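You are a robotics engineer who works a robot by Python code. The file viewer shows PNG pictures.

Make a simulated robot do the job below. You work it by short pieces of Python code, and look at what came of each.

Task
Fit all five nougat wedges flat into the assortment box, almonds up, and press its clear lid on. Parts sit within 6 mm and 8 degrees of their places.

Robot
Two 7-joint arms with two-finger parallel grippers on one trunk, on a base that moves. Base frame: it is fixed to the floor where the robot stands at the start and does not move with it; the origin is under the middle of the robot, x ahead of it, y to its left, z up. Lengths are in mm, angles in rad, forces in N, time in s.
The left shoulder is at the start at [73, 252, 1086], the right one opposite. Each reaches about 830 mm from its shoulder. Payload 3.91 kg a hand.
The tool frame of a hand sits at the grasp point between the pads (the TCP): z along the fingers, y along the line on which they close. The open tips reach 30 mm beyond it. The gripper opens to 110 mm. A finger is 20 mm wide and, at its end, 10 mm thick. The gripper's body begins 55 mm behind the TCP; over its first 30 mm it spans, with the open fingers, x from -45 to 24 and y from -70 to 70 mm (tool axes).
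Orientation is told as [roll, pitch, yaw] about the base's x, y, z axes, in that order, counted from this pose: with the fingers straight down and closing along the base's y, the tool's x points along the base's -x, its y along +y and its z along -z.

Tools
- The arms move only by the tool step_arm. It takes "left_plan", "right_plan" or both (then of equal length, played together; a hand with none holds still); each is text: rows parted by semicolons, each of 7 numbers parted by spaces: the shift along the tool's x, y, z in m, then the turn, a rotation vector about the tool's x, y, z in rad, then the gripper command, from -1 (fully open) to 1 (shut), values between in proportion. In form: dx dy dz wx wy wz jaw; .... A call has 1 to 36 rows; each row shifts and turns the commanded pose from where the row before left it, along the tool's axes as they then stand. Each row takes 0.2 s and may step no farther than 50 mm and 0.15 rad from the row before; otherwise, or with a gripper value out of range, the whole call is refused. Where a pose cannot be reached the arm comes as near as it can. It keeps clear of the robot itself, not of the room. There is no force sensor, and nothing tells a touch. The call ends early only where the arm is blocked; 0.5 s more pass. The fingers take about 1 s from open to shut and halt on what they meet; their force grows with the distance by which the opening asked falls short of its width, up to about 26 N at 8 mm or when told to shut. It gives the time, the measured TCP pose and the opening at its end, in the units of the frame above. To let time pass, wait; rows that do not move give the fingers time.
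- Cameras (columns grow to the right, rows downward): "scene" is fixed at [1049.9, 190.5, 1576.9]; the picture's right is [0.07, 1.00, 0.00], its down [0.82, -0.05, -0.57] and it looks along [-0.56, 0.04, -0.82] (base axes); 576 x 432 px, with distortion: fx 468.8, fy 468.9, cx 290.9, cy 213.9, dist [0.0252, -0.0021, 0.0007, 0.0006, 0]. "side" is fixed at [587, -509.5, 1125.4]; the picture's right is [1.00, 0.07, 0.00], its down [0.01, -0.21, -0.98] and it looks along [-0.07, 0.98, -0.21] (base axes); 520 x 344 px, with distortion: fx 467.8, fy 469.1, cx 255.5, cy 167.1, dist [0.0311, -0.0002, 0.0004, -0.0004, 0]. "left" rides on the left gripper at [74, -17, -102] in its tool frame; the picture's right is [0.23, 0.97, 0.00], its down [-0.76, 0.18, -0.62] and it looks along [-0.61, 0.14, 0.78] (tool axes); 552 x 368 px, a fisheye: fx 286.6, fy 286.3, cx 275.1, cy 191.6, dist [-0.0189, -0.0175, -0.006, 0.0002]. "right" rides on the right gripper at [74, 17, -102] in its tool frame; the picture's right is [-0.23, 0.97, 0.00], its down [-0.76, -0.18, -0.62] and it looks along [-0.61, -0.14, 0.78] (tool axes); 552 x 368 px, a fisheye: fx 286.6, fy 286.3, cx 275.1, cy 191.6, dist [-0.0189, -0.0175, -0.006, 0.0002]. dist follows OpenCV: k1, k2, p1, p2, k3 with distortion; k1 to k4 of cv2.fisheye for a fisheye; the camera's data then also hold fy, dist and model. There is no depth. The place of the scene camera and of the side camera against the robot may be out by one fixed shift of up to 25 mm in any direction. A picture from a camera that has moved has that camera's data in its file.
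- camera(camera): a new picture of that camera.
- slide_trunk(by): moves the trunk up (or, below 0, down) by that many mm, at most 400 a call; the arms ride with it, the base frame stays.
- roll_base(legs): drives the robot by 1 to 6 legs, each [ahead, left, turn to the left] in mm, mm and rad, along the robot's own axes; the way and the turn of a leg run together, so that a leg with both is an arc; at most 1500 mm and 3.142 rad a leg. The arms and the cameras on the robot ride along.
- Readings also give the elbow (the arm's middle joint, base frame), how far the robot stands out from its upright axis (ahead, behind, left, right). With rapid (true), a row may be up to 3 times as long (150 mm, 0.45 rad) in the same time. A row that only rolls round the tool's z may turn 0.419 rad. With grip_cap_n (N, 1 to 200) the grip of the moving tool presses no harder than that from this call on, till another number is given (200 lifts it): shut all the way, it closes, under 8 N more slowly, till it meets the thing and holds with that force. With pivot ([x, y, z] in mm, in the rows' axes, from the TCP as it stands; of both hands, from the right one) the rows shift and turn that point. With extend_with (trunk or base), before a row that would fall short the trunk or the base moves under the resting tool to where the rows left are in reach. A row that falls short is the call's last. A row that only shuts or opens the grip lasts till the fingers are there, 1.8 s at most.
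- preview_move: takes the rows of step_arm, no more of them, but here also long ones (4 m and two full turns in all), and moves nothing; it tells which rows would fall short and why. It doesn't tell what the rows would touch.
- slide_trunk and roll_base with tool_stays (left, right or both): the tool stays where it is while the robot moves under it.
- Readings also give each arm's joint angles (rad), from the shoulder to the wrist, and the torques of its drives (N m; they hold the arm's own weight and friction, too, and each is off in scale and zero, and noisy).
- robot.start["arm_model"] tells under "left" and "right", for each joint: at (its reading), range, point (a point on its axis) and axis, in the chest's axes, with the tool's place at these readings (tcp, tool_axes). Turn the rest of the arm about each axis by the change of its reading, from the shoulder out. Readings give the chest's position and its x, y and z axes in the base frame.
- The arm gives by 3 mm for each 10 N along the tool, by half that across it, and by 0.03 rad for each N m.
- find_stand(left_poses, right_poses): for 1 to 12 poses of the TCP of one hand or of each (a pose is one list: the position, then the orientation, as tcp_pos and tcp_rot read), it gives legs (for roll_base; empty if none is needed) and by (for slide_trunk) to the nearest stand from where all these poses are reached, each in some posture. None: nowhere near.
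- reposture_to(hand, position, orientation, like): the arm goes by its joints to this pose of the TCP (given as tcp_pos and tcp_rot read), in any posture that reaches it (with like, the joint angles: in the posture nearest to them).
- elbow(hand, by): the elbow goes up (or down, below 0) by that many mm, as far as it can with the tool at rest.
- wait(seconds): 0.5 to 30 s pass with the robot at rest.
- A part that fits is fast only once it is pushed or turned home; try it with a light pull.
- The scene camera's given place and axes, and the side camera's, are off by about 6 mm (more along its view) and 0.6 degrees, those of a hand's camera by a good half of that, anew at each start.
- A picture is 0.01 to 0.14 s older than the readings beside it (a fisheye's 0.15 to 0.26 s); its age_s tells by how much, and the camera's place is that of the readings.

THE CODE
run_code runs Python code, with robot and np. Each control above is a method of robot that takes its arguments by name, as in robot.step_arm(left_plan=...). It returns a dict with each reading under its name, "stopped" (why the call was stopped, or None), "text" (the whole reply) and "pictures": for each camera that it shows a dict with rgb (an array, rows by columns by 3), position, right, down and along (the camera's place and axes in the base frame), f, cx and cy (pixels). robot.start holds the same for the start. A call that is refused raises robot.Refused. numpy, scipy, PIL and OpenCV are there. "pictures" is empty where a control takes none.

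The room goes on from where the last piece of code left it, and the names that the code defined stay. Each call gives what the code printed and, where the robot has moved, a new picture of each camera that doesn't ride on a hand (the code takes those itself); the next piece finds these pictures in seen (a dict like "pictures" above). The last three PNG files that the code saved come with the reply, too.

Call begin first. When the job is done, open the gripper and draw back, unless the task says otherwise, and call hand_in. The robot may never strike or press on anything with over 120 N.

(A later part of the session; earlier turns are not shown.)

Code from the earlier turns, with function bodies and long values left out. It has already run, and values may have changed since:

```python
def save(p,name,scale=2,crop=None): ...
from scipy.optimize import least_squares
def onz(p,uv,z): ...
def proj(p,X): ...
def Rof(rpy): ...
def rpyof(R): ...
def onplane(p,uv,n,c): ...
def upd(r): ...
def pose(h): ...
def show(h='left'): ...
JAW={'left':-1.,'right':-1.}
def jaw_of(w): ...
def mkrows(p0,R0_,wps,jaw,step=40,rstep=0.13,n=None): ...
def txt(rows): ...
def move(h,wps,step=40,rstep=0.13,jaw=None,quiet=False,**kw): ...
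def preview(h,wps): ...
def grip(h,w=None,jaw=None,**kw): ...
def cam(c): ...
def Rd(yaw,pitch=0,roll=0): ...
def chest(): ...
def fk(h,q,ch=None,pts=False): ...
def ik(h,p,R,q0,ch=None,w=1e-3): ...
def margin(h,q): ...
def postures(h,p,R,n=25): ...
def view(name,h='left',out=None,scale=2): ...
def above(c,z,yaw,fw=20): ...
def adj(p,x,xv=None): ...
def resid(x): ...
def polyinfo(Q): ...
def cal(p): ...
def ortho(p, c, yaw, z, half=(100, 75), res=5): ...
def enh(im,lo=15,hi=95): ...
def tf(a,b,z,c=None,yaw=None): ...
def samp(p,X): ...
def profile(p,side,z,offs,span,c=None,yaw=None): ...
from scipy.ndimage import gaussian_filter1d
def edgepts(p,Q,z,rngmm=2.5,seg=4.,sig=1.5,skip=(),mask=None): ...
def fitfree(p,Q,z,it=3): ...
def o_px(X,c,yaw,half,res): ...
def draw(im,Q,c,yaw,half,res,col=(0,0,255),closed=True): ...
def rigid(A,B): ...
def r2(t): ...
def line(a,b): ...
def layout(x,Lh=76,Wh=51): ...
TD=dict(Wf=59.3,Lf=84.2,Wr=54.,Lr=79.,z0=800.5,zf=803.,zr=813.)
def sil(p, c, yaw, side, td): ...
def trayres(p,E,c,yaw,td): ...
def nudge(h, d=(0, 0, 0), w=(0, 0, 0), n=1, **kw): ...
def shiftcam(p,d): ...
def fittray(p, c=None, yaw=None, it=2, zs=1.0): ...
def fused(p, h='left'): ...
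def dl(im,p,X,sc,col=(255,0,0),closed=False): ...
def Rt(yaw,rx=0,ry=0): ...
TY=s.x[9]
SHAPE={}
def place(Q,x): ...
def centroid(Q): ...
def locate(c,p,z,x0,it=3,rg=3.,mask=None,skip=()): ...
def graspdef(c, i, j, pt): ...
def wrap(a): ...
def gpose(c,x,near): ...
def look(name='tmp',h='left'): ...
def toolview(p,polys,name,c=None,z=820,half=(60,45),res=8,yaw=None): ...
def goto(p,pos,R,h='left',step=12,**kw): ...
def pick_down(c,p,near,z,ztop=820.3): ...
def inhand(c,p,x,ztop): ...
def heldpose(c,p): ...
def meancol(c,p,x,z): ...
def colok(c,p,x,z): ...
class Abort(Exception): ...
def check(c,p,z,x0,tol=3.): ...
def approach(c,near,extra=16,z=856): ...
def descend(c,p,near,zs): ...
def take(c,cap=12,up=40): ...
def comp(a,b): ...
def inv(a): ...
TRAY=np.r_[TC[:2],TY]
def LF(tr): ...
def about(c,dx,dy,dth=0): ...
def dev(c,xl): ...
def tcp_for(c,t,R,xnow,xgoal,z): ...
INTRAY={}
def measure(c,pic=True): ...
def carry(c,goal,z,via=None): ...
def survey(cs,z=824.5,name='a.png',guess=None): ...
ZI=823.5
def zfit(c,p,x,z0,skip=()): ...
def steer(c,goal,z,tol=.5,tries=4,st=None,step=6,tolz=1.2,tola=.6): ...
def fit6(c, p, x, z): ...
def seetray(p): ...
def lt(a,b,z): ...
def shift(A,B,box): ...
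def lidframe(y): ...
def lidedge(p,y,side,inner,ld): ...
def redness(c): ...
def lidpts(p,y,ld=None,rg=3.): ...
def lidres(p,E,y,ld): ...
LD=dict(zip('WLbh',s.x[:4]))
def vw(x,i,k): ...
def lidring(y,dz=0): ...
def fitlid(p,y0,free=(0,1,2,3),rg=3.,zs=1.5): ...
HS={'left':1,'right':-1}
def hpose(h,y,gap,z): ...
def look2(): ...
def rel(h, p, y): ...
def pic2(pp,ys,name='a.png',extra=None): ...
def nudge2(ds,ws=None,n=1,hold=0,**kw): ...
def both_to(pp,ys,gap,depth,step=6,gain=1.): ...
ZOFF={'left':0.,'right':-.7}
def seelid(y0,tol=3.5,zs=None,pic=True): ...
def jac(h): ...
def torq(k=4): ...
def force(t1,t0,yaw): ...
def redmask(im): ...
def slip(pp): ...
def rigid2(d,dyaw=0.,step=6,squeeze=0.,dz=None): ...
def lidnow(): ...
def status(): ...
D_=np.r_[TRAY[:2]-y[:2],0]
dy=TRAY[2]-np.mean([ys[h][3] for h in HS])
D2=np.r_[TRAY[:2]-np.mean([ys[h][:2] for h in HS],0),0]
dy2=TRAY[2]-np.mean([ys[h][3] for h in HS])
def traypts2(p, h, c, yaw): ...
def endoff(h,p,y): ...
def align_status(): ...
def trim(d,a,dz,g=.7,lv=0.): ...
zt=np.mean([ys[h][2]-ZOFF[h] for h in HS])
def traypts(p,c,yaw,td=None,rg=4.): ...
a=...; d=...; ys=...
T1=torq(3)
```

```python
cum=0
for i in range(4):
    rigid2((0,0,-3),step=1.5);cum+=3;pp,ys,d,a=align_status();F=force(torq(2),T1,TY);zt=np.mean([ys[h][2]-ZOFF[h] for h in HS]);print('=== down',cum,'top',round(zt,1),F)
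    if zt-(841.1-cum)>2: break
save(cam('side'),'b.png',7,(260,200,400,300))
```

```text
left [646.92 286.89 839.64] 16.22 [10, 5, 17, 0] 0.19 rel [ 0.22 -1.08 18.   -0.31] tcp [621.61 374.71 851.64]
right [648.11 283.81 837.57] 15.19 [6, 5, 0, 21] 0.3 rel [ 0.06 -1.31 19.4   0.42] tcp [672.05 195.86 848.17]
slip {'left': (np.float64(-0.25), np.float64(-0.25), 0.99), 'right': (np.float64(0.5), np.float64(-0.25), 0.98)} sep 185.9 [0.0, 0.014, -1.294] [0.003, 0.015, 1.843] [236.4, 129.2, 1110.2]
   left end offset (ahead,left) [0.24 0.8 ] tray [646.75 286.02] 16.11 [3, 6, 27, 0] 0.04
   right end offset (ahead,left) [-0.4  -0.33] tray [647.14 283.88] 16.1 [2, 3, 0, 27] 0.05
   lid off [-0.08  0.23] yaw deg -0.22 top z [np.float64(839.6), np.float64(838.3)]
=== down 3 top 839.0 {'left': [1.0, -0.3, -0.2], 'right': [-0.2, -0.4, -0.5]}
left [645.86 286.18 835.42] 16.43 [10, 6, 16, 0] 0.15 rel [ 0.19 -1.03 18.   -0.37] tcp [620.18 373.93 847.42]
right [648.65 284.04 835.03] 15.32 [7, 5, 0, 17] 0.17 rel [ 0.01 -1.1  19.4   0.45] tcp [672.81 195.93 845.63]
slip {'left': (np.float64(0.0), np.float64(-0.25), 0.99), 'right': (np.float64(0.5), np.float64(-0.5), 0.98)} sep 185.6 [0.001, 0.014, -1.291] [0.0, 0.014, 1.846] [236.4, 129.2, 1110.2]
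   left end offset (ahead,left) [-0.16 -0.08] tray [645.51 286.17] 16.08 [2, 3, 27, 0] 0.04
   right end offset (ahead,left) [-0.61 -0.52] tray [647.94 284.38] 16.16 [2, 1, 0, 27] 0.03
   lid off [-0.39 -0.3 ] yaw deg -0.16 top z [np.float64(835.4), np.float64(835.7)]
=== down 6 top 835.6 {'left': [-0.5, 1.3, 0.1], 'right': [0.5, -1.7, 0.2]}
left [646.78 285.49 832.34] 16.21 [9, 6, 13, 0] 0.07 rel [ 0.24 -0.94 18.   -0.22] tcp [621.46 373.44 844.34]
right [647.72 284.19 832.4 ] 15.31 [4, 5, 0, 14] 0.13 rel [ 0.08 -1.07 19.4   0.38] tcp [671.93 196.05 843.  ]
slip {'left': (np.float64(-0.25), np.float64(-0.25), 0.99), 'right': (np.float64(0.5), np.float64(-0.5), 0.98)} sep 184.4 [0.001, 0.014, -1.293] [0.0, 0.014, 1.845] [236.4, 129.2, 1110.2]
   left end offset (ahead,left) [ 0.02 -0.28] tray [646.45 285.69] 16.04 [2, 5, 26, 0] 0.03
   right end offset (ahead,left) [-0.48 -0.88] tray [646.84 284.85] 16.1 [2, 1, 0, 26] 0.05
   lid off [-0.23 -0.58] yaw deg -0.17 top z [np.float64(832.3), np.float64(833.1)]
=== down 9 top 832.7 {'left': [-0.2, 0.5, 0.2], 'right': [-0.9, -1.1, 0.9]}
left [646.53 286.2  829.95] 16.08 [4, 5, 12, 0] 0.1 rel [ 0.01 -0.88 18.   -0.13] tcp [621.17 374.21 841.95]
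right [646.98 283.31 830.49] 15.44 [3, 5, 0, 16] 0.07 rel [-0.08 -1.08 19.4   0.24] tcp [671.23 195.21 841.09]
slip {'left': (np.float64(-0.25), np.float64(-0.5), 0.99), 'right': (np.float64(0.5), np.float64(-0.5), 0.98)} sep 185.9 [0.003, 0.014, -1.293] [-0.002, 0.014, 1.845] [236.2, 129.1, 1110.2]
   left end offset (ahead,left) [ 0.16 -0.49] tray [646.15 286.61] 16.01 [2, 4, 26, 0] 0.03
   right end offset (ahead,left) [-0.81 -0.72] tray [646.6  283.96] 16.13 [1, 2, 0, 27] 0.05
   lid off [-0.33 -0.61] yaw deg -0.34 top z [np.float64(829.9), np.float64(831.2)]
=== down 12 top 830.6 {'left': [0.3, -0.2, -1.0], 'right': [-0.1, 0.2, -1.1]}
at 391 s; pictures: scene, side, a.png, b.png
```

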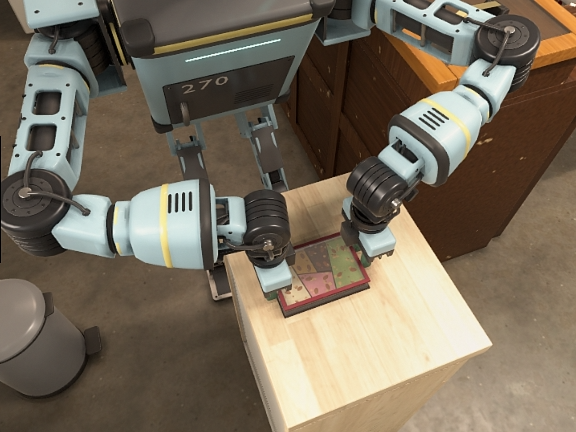

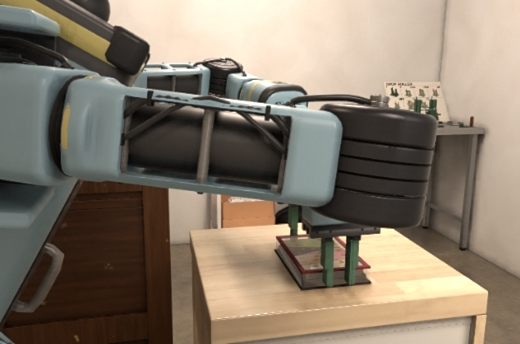

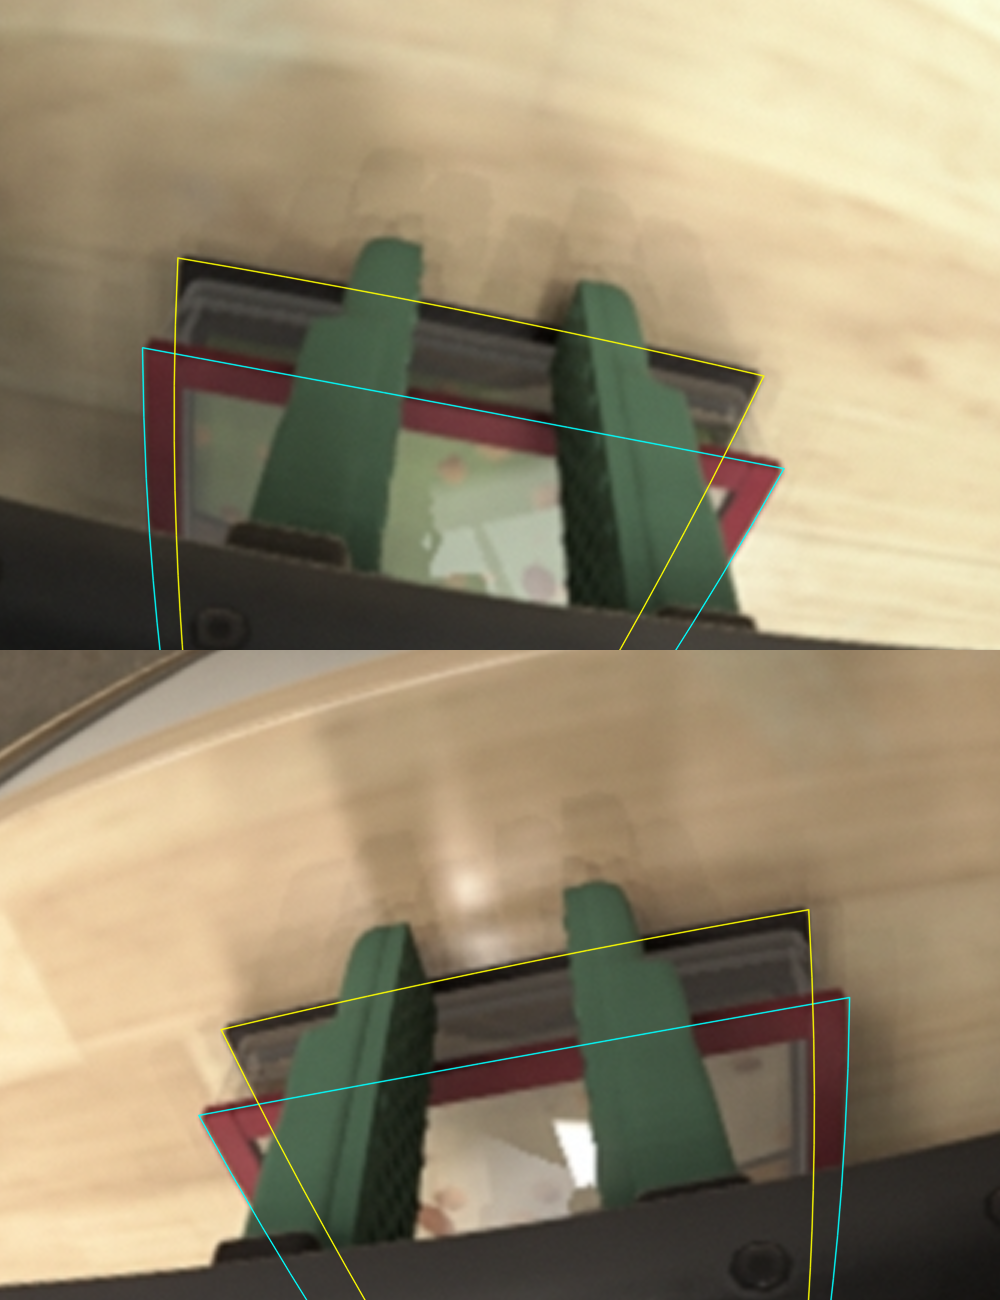

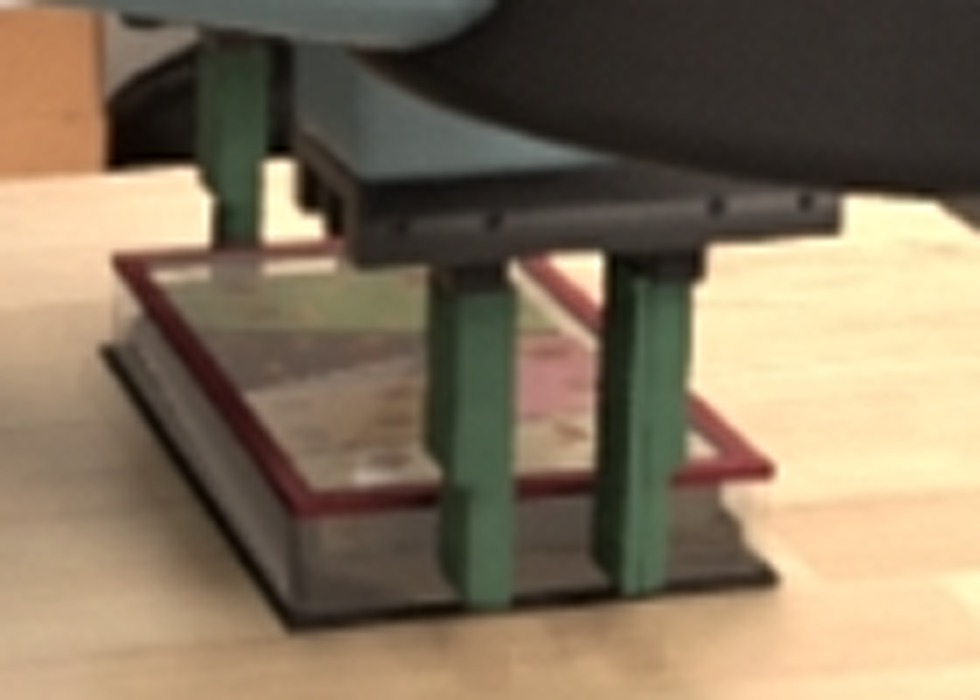

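```python
for i in range(3):
    rigid2((0,0,-1.5),step=.75);cum+=1.5;pp,ys,d,a=align_status();F=force(torq(2),T1,TY);zt=np.mean([ys[h][2]-ZOFF[h] for h in HS]);print('=== down',cum,'top',round(zt,1),F)
    save(cam('side'),'s%d.png'%i,7,(260,200,400,300))
pic2(pp,ys)
```

```text
left [646.8  286.18 829.89] 16.2 [2, 5, 12, 0] 0.1 rel [ 0.07 -0.82 18.   -0.21] tcp [621.3  374.2  841.89]
right [647.14 283.32 830.43] 15.32 [2, 5, 0, 14] 0.1 rel [-0.01 -1.   19.4   0.29] tcp [671.3  195.11 841.03]
slip {'left': (np.float64(-0.25), np.float64(-0.25), 0.99), 'right': (np.float64(0.5), np.float64(-0.5), 0.98)} sep 185.9 [-0.001, 0.012, -1.291] [-0.001, 0.013, 1.843] [236.7, 131.2, 1110.4]
   left end offset (ahead,left) [ 0.3  -0.54] tray [646.26 286.58] 16.12 [2, 4, 25, 0] 0.03
   right end offset (ahead,left) [-0.82 -0.65] tray [646.73 283.88] 16.06 [1, 2, 0, 27] 0.05
   lid off [-0.26 -0.59] yaw deg -0.39 top z [np.float64(829.9), np.float64(831.1)]
=== down 13.5 top 830.5 {'left': [1.1, -1.0, -5.5], 'right': [-1.4, 0.4, -4.4]}
left [646.97 286.29 829.73] 16.19 [2, 5, 12, 0] 0.1 rel [ 0.03 -0.79 18.   -0.17] tcp [621.44 374.34 841.73]
right [648.38 283.52 829.87] 15.37 [2, 5, 0, 15] 0.07 rel [-0.04 -1.   19.4   0.23] tcp [672.59 195.32 840.47]
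slip {'left': (np.float64(0.0), np.float64(-0.25), 0.99), 'right': (np.float64(0.5), np.float64(-0.5), 0.98)} sep 186.2 [0.0, 0.011, -1.291] [-0.001, 0.012, 1.843] [236.5, 130.9, 1110.4]
   left end offset (ahead,left) [ 0.33 -0.64] tray [646.4  286.79] 16.13 [2, 4, 26, 0] 0.03
   right end offset (ahead,left) [-0.62 -0.31] tray [647.97 283.73] 16.03 [1, 2, 0, 27] 0.06
   lid off [-0.14 -0.47] yaw deg -0.33 top z [np.float64(829.7), np.float64(830.6)]
=== down 15.0 top 830.2 {'left': [-0.7, 1.5, -6.4], 'right': [-0.5, 1.2, -9.1]}
left [647.24 285.97 829.17] 16.22 [2, 5, 12, 0] 0.12 rel [-0.19 -0.46 18.   -0.19] tcp [621.36 374.26 841.17]
right [648.47 283.76 829.82] 15.34 [4, 5, 0, 16] 0.06 rel [-0.11 -0.96 19.4   0.23] tcp [672.57 195.49 840.42]
slip {'left': (np.float64(-0.25), np.float64(0.25), 0.99), 'right': (np.float64(0.5), np.float64(-0.5), 0.98)} sep 186.0 [0.0, 0.011, -1.291] [-0.002, 0.01, 1.842] [234.9, 128.2, 1109.9]
   left end offset (ahead,left) [ 0.53 -0.95] tray [646.33 286.7 ] 16.12 [2, 4, 27, 0] 0.03
   right end offset (ahead,left) [-0.63 -0.2 ] tray [648.09 283.86] 16.01 [1, 1, 0, 27] 0.05
   lid off [-0.05 -0.57] yaw deg -0.4 top z [np.float64(829.2), np.float64(830.5)]
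=== down 16.5 top 829.8 {'left': [-0.3, -1.5, -10.1], 'right': [-0.2, 1.4, -10.7]}
at 399 s; pictures: scene, side, s1.png, s2.png, a.png
```

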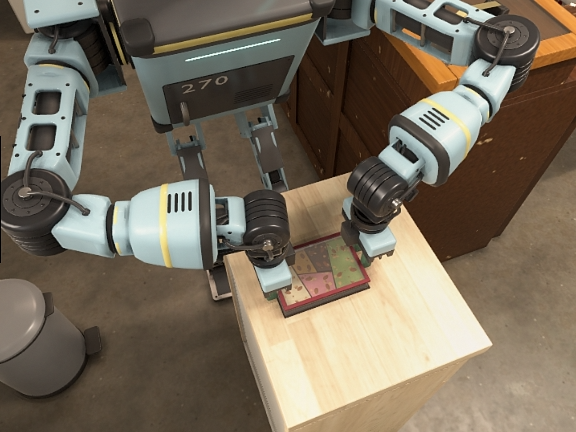

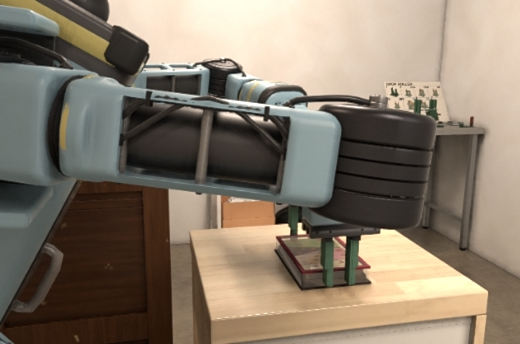

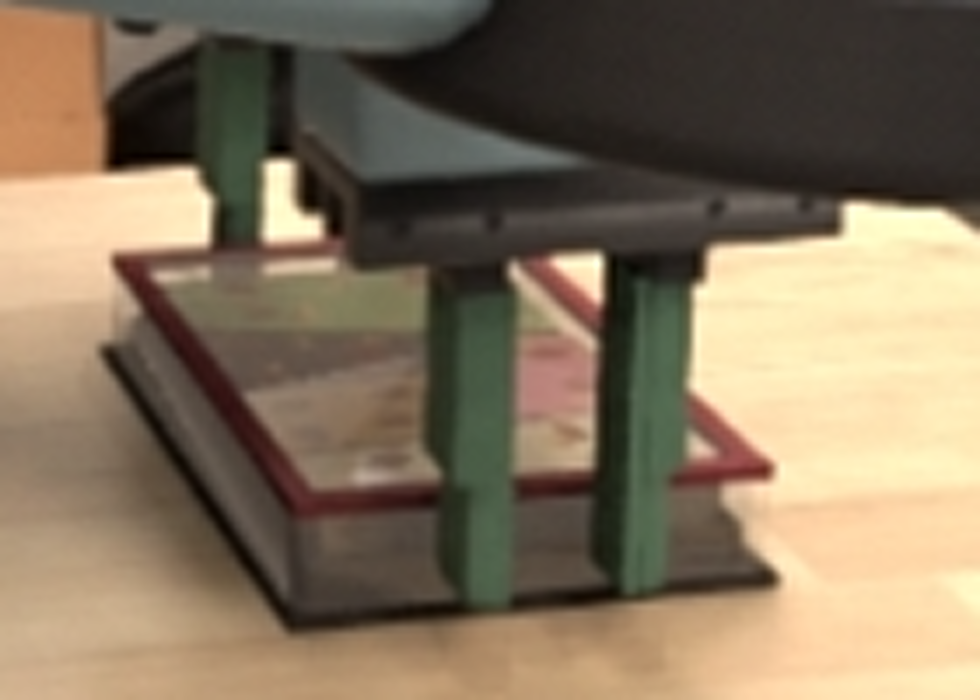

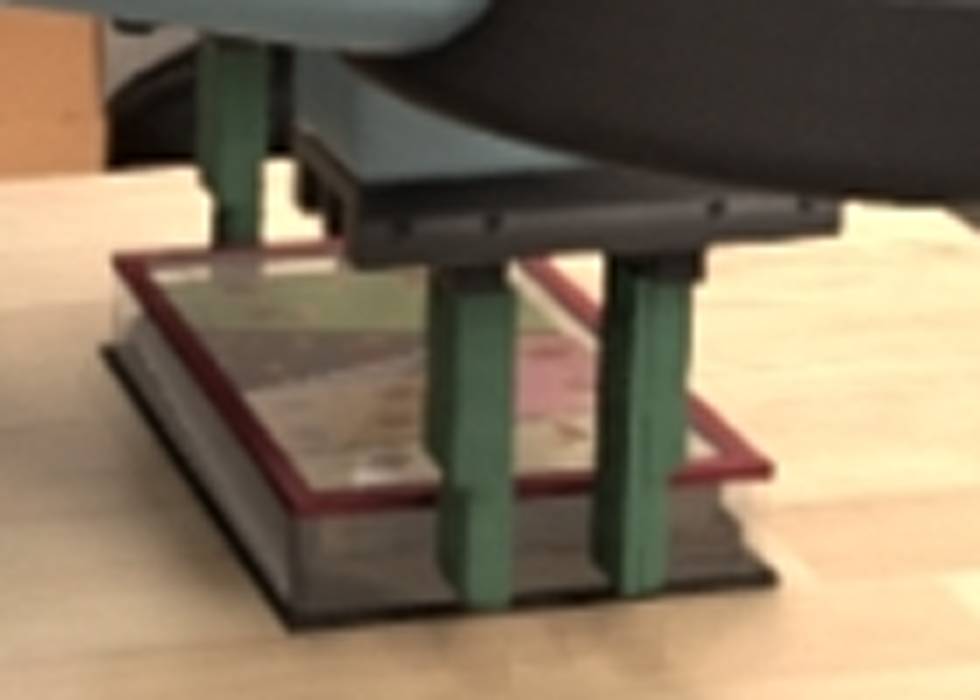

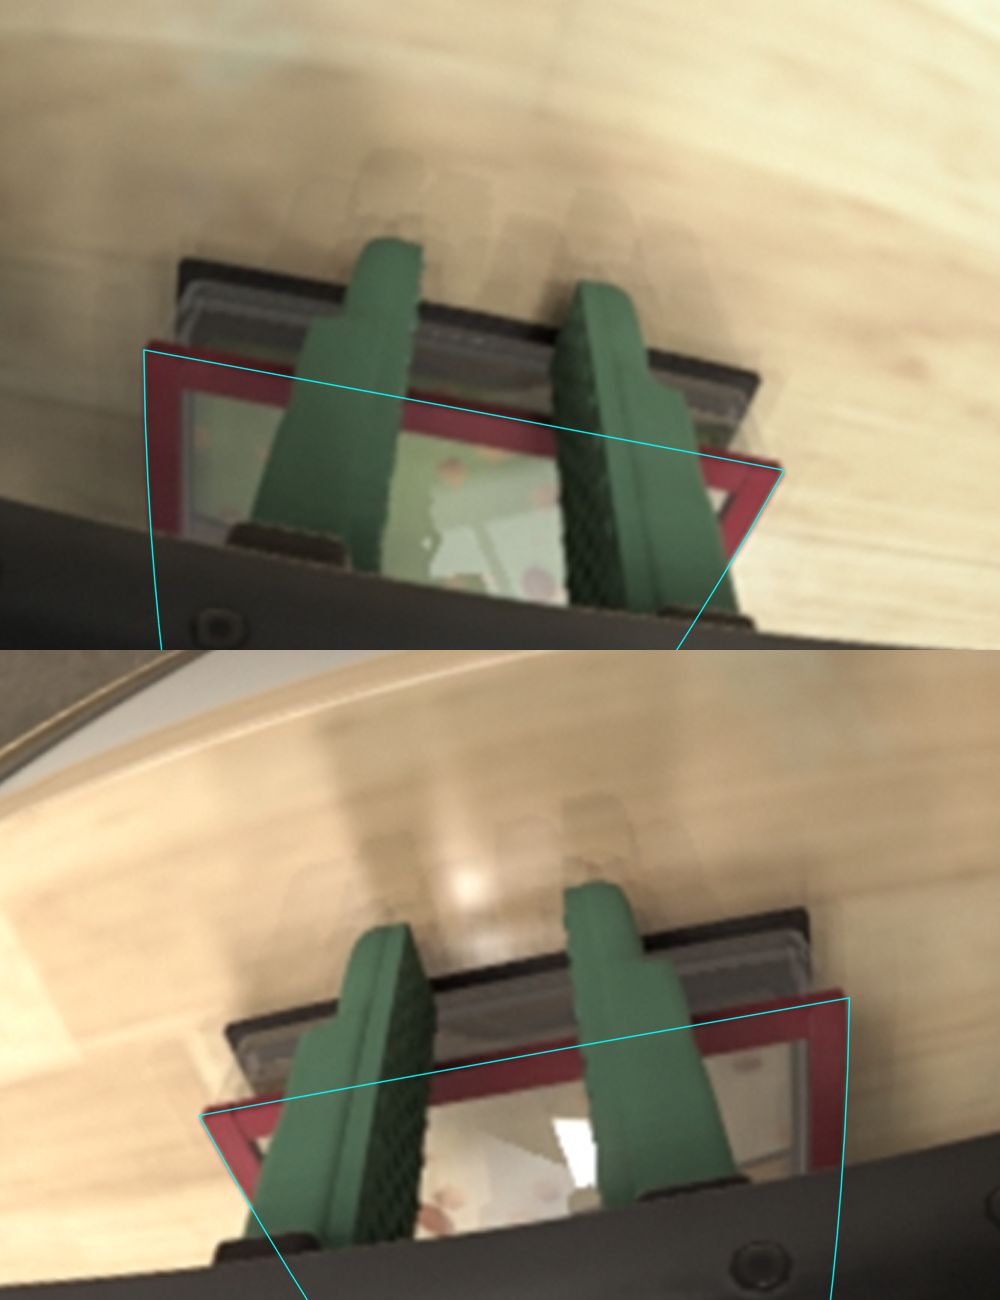

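```python
PRE={h:pp[h]['rgb'].copy() for h in HS};sPRE=cam('side')
rigid2((0,0,5),step=1.25);pp,ys,d,a=align_status();print(force(torq(2),T1,TY))
rigid2((0,0,3.5),step=.9);pp,ys,d,a=align_status();print(force(torq(2),T1,TY))
s2=cam('side')
save(np.vstack([np.hstack([PRE[h][120:220,150:400],pp[h]['rgb'][120:220,150:400]]) for h in HS]),'a.png',3)
save(np.hstack([sPRE['rgb'][225:300,268:380],s2['rgb'][225:300,268:380]]),'b.png',7)
```

```text
left [646.29 285.43 829.8 ] 16.45 [2, 5, 12, 0] 0.11 rel [-0.07 -0.54 18.   -0.3 ] tcp [620.19 373.57 841.8 ]
right [648.07 284.   829.89] 15.51 [3, 5, 0, 13] 0.1 rel [-0.08 -0.95 19.4   0.28] tcp [672.47 195.8  840.49]
slip {'left': (np.float64(-0.25), np.float64(0.25), 0.99), 'right': (np.float64(0.5), np.float64(-0.25), 0.98)} sep 185.3 [-0.002, 0.015, -1.29] [0.0, 0.012, 1.846] [236.6, 129.2, 1110.9]
   left end offset (ahead,left) [ 0.34 -0.32] tray [645.68 285.59] 16.31 [2, 4, 26, 0] 0.05
   right end offset (ahead,left) [-0.6   0.17] tray [647.63 283.7 ] 16.28 [1, 3, 0, 27] 0.04
   lid off [-0.13 -0.08] yaw deg -0.33 top z [np.float64(829.8), np.float64(830.6)]
{'left': [-1.4, -1.3, -1.2], 'right': [-0.8, -0.0, -1.7]}
left [645.32 285.75 830.83] 16.22 [4, 6, 12, 0] 0.09 rel [ 0.02 -0.51 18.   -0.24] tcp [619.65 374.05 842.83]
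right [647.1  284.1  832.92] 15.33 [2, 5, 0, 14] 0.1 rel [ 0.05 -0.96 19.4   0.34] tcp [671.34 195.86 843.52]
slip {'left': (np.float64(-0.25), np.float64(0.25), 0.98), 'right': (np.float64(0.5), np.float64(-0.25), 0.98)} sep 185.5 [-0.004, 0.017, -1.292] [0.003, 0.014, 1.844] [236.3, 128.6, 1110.6]
   left end offset (ahead,left) [-0.01  0.31] tray [645.34 285.43] 16.16 [2, 4, 26, 0] 0.04
   right end offset (ahead,left) [-2.05 -1.4 ] tray [647.68 285.73] 16.05 [1, 3, 0, 26] 0.04
   lid off [-1.03 -0.54] yaw deg -0.71 top z [np.float64(830.8), np.float64(833.6)]
{'left': [0.0, 0.1, 2.2], 'right': [-0.7, -0.1, 2.4]}
at 405 s; pictures: scene, side, a.png, b.png
```

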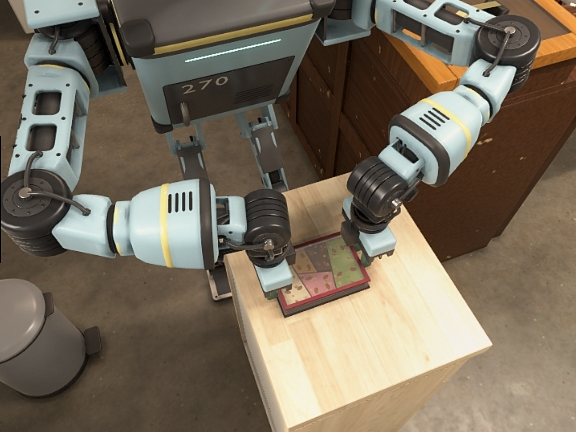

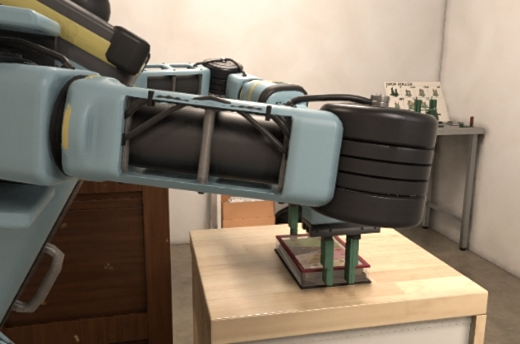

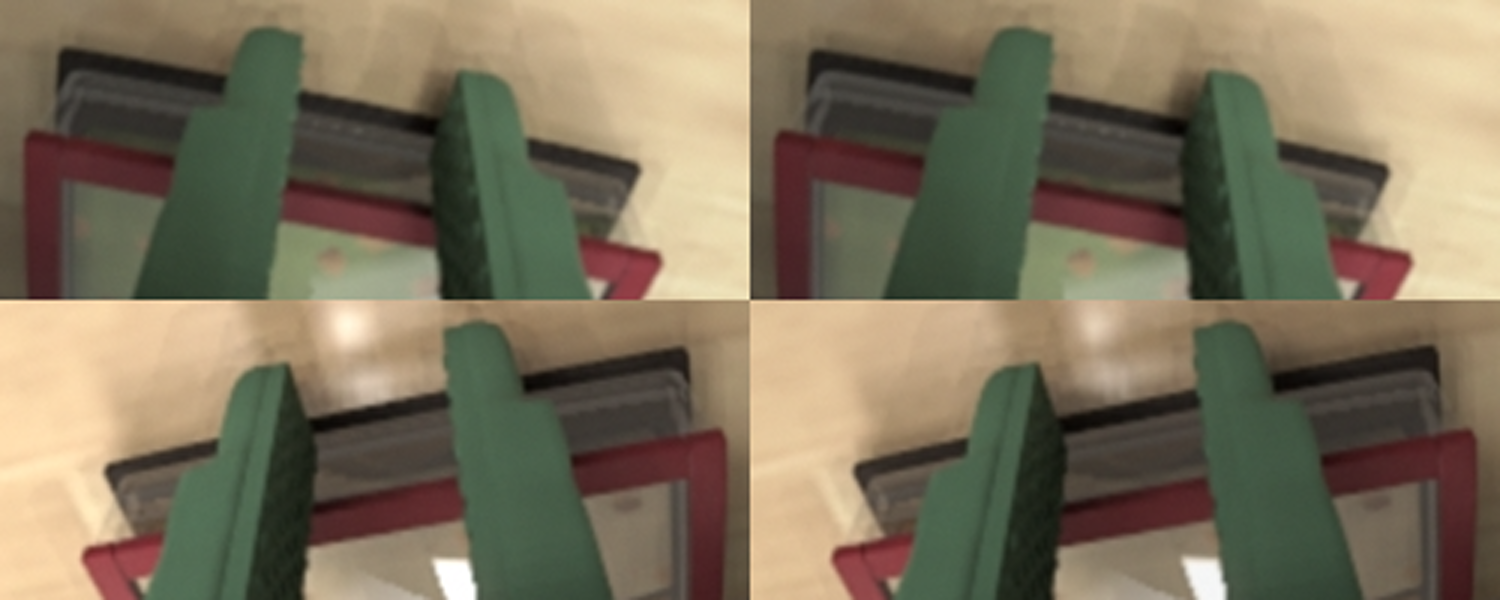

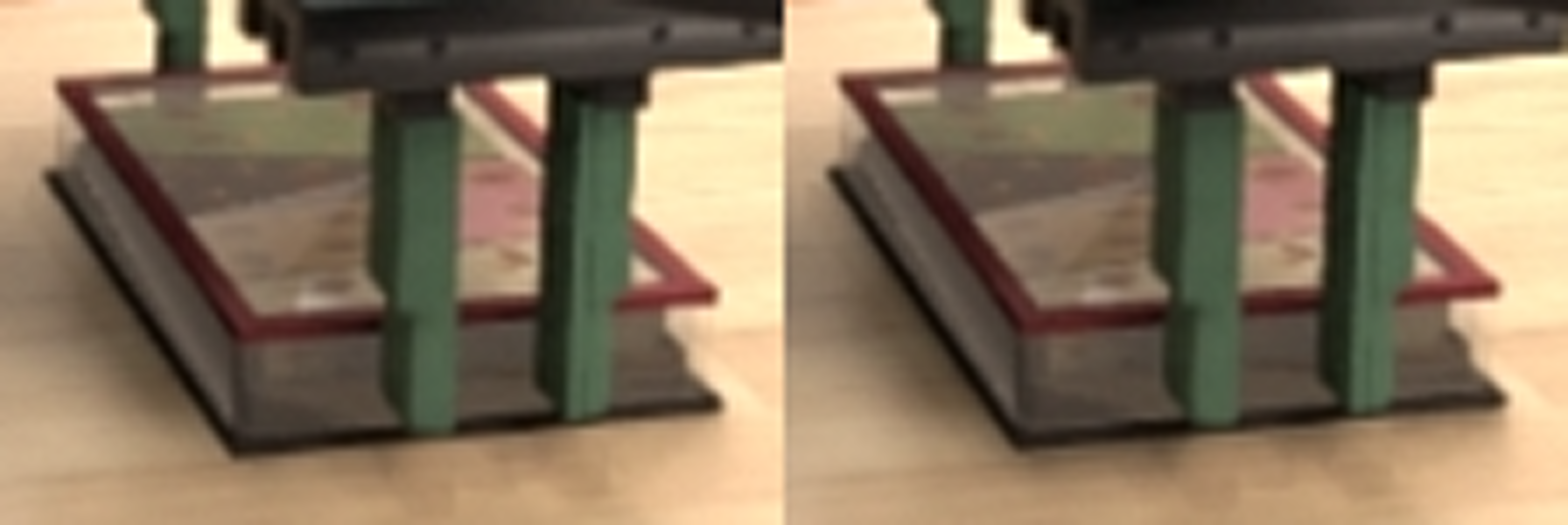

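```python
rigid2((0,0,-3.5),step=.9);rigid2((0,0,-5),step=1.25);print(force(torq(2),T1,TY))
rigid2((0,0,4.5),step=1.5);print(force(torq(2),T1,TY))
rigid2((0,0,0),squeeze=-12,step=2);print(force(torq(2),T1,TY))
nudge2({h:(0,0,42) for h in HS},n=6)
pp=look2();LID2=np.r_[TRAY[:2],830,TRAY[2],0,0];ys={}
for h in HS:
    ys[h],n,m=fitlid(pp[h],LID2,free=(0,1,3));print(h,ys[h][:3],np.degrees(ys[h][3]),n,m,rel(h,pp[h],ys[h]),endoff(h,pp[h],ys[h]))
pic2(pp,ys);sA=cam('side');save(sA,'b.png',8,(260,215,400,300))
```

```text
{'left': [0.8, -1.6, -8.7], 'right': [-0.1, 0.4, -10.1]}
{'left': [1.1, -1.4, -3.4], 'right': [1.3, 1.0, -3.9]}
{'left': [-0.5, 17.0, -0.9], 'right': [-1.2, -18.7, -0.9]}
left [646.01 284.91 830.  ] 16.015774937611553 [14, 3, 12, 0] 0.04 [ -0.7    5.94 -23.01  -0.02] (array([ 0.24, -0.1 ]), array([645.95, 284.99,   0.28]), [2, 3, 38, 0], 0.04)
right [647.45 283.23 830.  ] 15.652947412359254 [9, 2, 0, 13] 0.08 [ -1.38   5.53 -22.15   0.11] (array([-0.44,  0.02]), array([647.03, 283.1 ,   0.28]), [1, 1, 0, 31], 0.04)
at 415 s; pictures: scene, side, a.png, b.png
```

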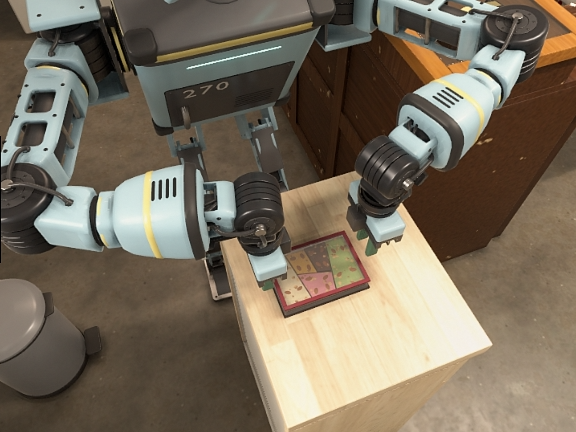

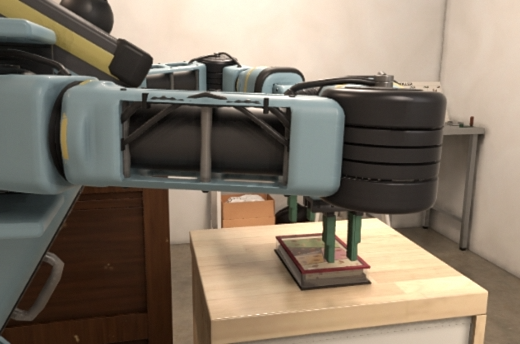

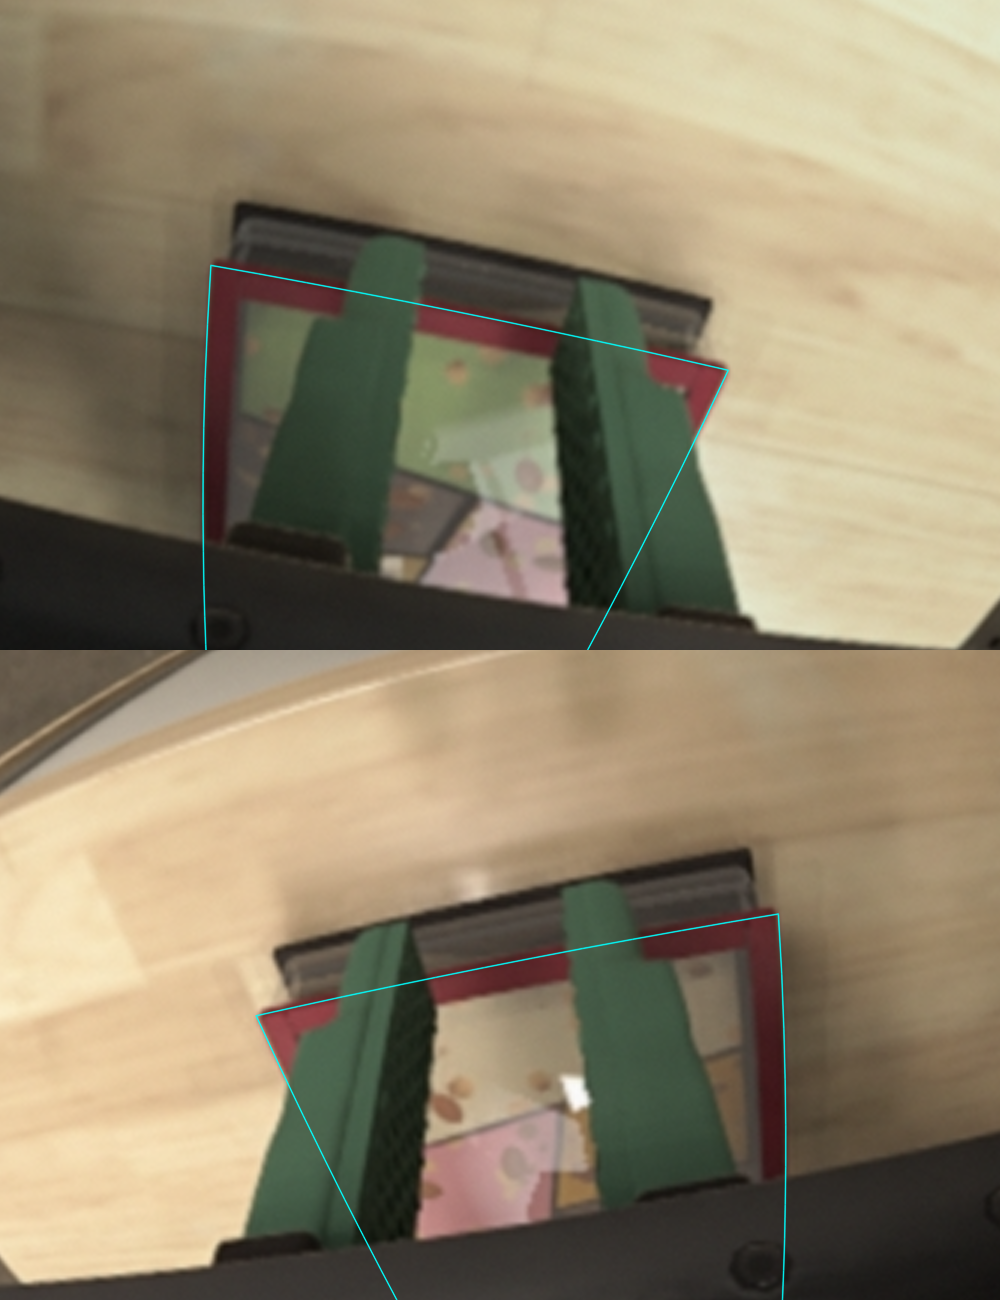

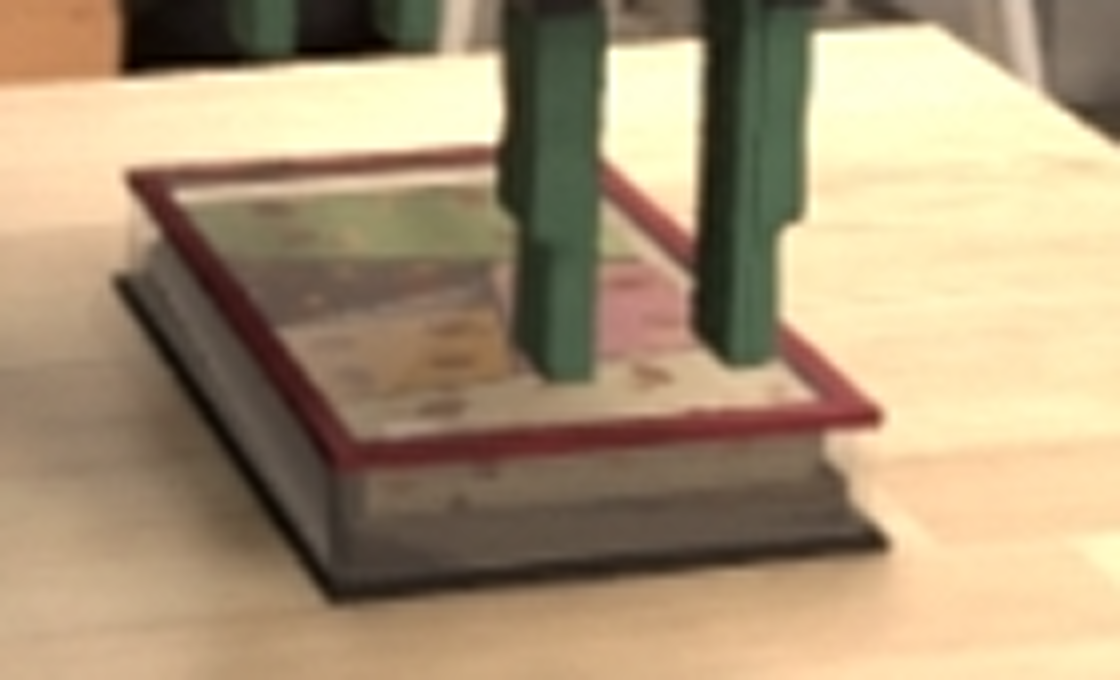

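```python
for h in HS: JAW[h]=jaw_of(60)
def plan2(ds,n):
    out={}
    for h in HS:
        p,R=pose(h);out[h+'_plan']=txt([list(R.T@ds[h]/1000/n)+[0,0,0,JAW[h]]]*n)
    return out
ds={h:tf(0,HS[h]*79,830+30+6,ys[h],TRAY[2])-pp[h]['tcp'][0] for h in HS};print(ds)
pv=robot.preview_move(**plan2(ds,6))['text'];print(pv)
if 'every row' not in pv: raise Abort(pv)
nudge2(ds,n=6,hold=2);T2=torq(3);print([pose(h)[0] for h in HS])
tot=0
for dz in(5,2,2,2,1.5):
    nudge2({h:(0,0,-dz) for h in HS},n=3);tot+=dz;F=force(torq(2),T2,TY);print(tot,[pose(h)[0][2] for h in HS],F)
    if -F['left'][2]-F['right'][2]>33: break
sB=cam('side')
nudge2({h:(0,0,tot+25) for h in HS},n=6);sC=cam('side')
save(np.vstack([s_['rgb'][225:300,268:380] for s_ in(sA,sB,sC)]),'a.png',6)
```

```text
{'left': array([  5.79, -18.52, -17.01]), 'right': array([ -3.07,  18.86, -16.15])}
every row is in reach
[array([624.5, 362.4, 866.9]), array([669.2, 207.4, 867.9])]
5 [np.float64(861.5), np.float64(862.4)] {'left': [-0.3, -0.1, 0.1], 'right': [-0.4, 0.5, 0.2]}
7 [np.float64(860.4), np.float64(860.3)] {'left': [-0.9, -0.2, -1.8], 'right': [-0.8, -0.1, 0.8]}
9 [np.float64(860.4), np.float64(860.2)] {'left': [-1.2, -1.1, -6.1], 'right': [1.2, 0.4, -5.9]}
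11 [np.float64(860.3), np.float64(860.1)] {'left': [-1.3, -1.4, -9.6], 'right': [2.3, 1.3, -11.1]}
12.5 [np.float64(860.3), np.float64(860.1)] {'left': [1.7, -3.3, -14.1], 'right': [-0.6, 2.2, -11.4]}
at 429 s; pictures: scene, side, a.png
```

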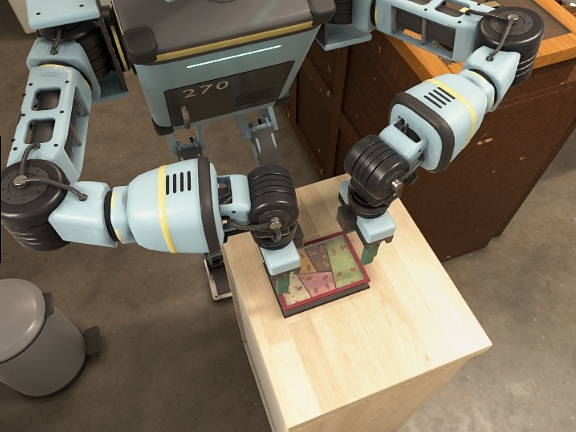

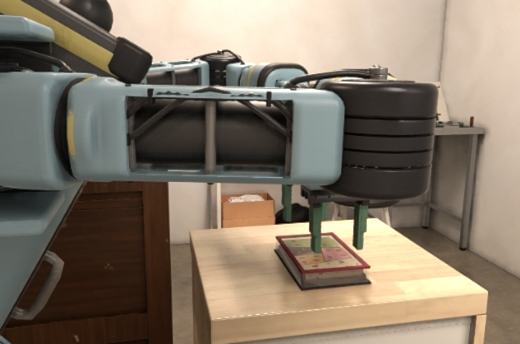

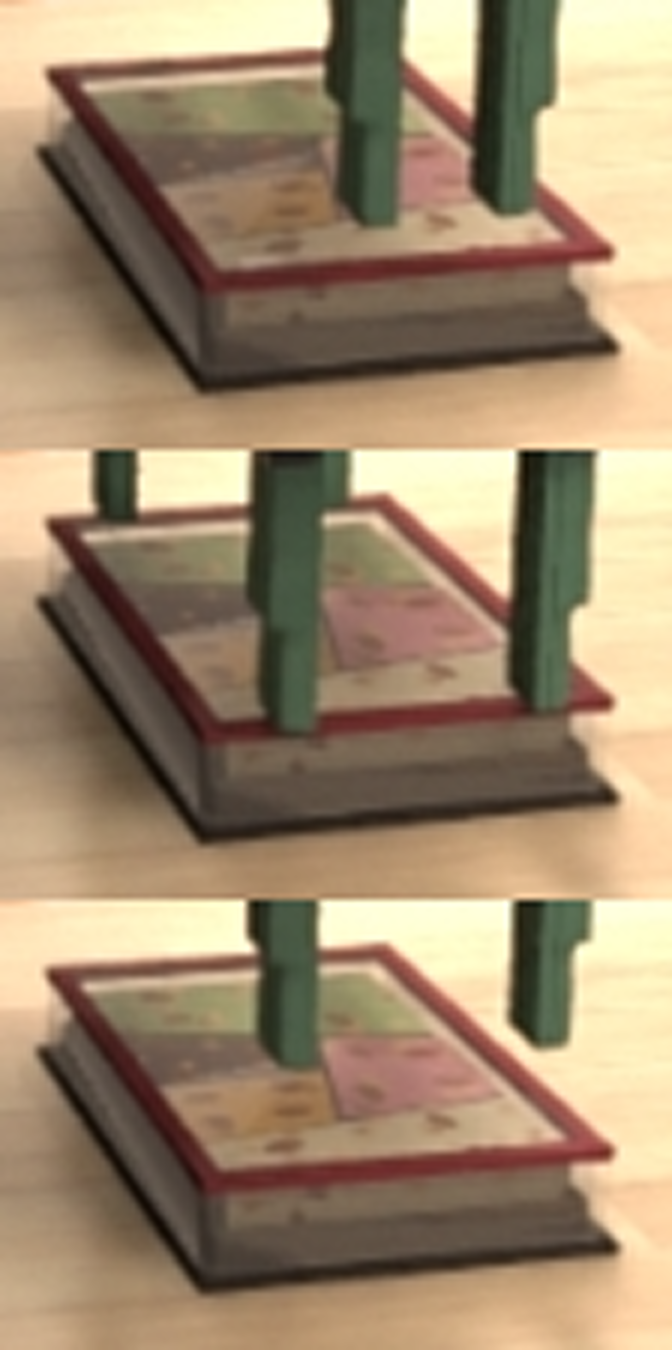

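```python
for h in HS: JAW[h]=-1
nudge2({h:np.array([0,0,50])+HS[h]*25*np.array([-np.sin(TY),np.cos(TY),0]) for h in HS},n=5)
wp=[([650,20,1040],Rd(TY+np.pi/2))];pv=preview('right',wp);print(pv)
if 'every row' in pv: move('right',wp)
wp=[(tf(0,0,915),Rd(TY))];pv=preview('left',wp);print(pv)
if 'every row' in pv: move('left',wp)
p=look();y,n,m=fitlid(p,LID2,free=(0,1,3));print('lid',y[:3],np.degrees(y[3]),n,m)
td=dict(TD,zr=TD['zf'],Wr=1,Lr=1);E=[e for e in traypts(p,TRAY[:2],TRAY[2],td) if e[0]=='N'];print('near flange edge vs lid centre',np.median(trayres(p,E,y[:2],y[3],td)),len(E))
tr=np.r_[y[:2],y[3]];polys=[]
for c in 'obpgw':
    x,n,m=locate(c,p,ZI,comp(LF(tr),INTRAY[c]),rg=1.5);print(c,dev(c,comp(inv(LF(tr)),x)),n,m);polys.append(place(SHAPE[c],x))
toolview(p,polys,'a.png',c=tr,z=ZI,half=(95,72),res=6,yaw=tr[2])
wp=[(tf(-20,130,1040),Rd(TY))];pv=preview('left',wp);print(pv)
if 'every row' in pv: move('left',wp)
upd(robot.wait(seconds=2))
save(cam('side'),'b.png',7,(260,215,400,300));save(cam('scene'),'c.png',6,(245,210,400,330))
```

```text
every row is in reach
t 431.8 right [650.0, 20.3, 1039.9] [0.006, -0.004, 1.856] w 109.3 q [2.208, 0.892, -1.363, 2.093, 1.813, -1.798, -0.333] elb [610.0, -276.6, 1156.1] chest [233.6, 128.0, 1124.7] stopped None
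   err [ 0.   0.3 -0.1] [0.002, 0.007, 0.003]
every row is in reach
t 434.9 left [647.6, 286.3, 916.6] [0.002, 0.002, 0.287] w 109.8 q [2.208, 0.314, -1.731, 1.67, 1.679, -1.442, 1.344] elb [473.1, 538.5, 1141.1] chest [234.7, 128.1, 1116.8] stopped None
   err [1.4 1.4 1.6] [0.001, 0.002, 0.004]
lid [646.24 285.22 830.  ] 16.00346402301986 [26, 72, 47, 34] 0.19
near flange edge vs lid centre 0.6003152759636734 49
o [-0.52  1.23 -0.42] [7, 10, 8, 12] 0.12
b [-0.31 -0.47 -0.35] [9, 14, 4, 12] 0.11
p [-0.05  0.61  0.13] [14, 8, 10, 11] 0.11
g [-0.44 -0.58  0.13] [21, 12, 23, 7] 0.11
w [-0.1   0.22  0.29] [23, 6, 23, 10] 0.24
every row is in reach
t 437.0 left [587.6, 404.1, 1038.2] [0.0, 0.0, 0.286] w 109.8 q [2.419, 0.689, -1.609, 1.887, 1.869, -1.655, 1.208] elb [380.9, 627.3, 1191.5] chest [235.6, 129.5, 1112.9] stopped None
   err [-3.1 -0.  -1.8] [0.0, 0.0, 0.003]
at 439 s; pictures: scene, side, a.png, b.png, c.png
```

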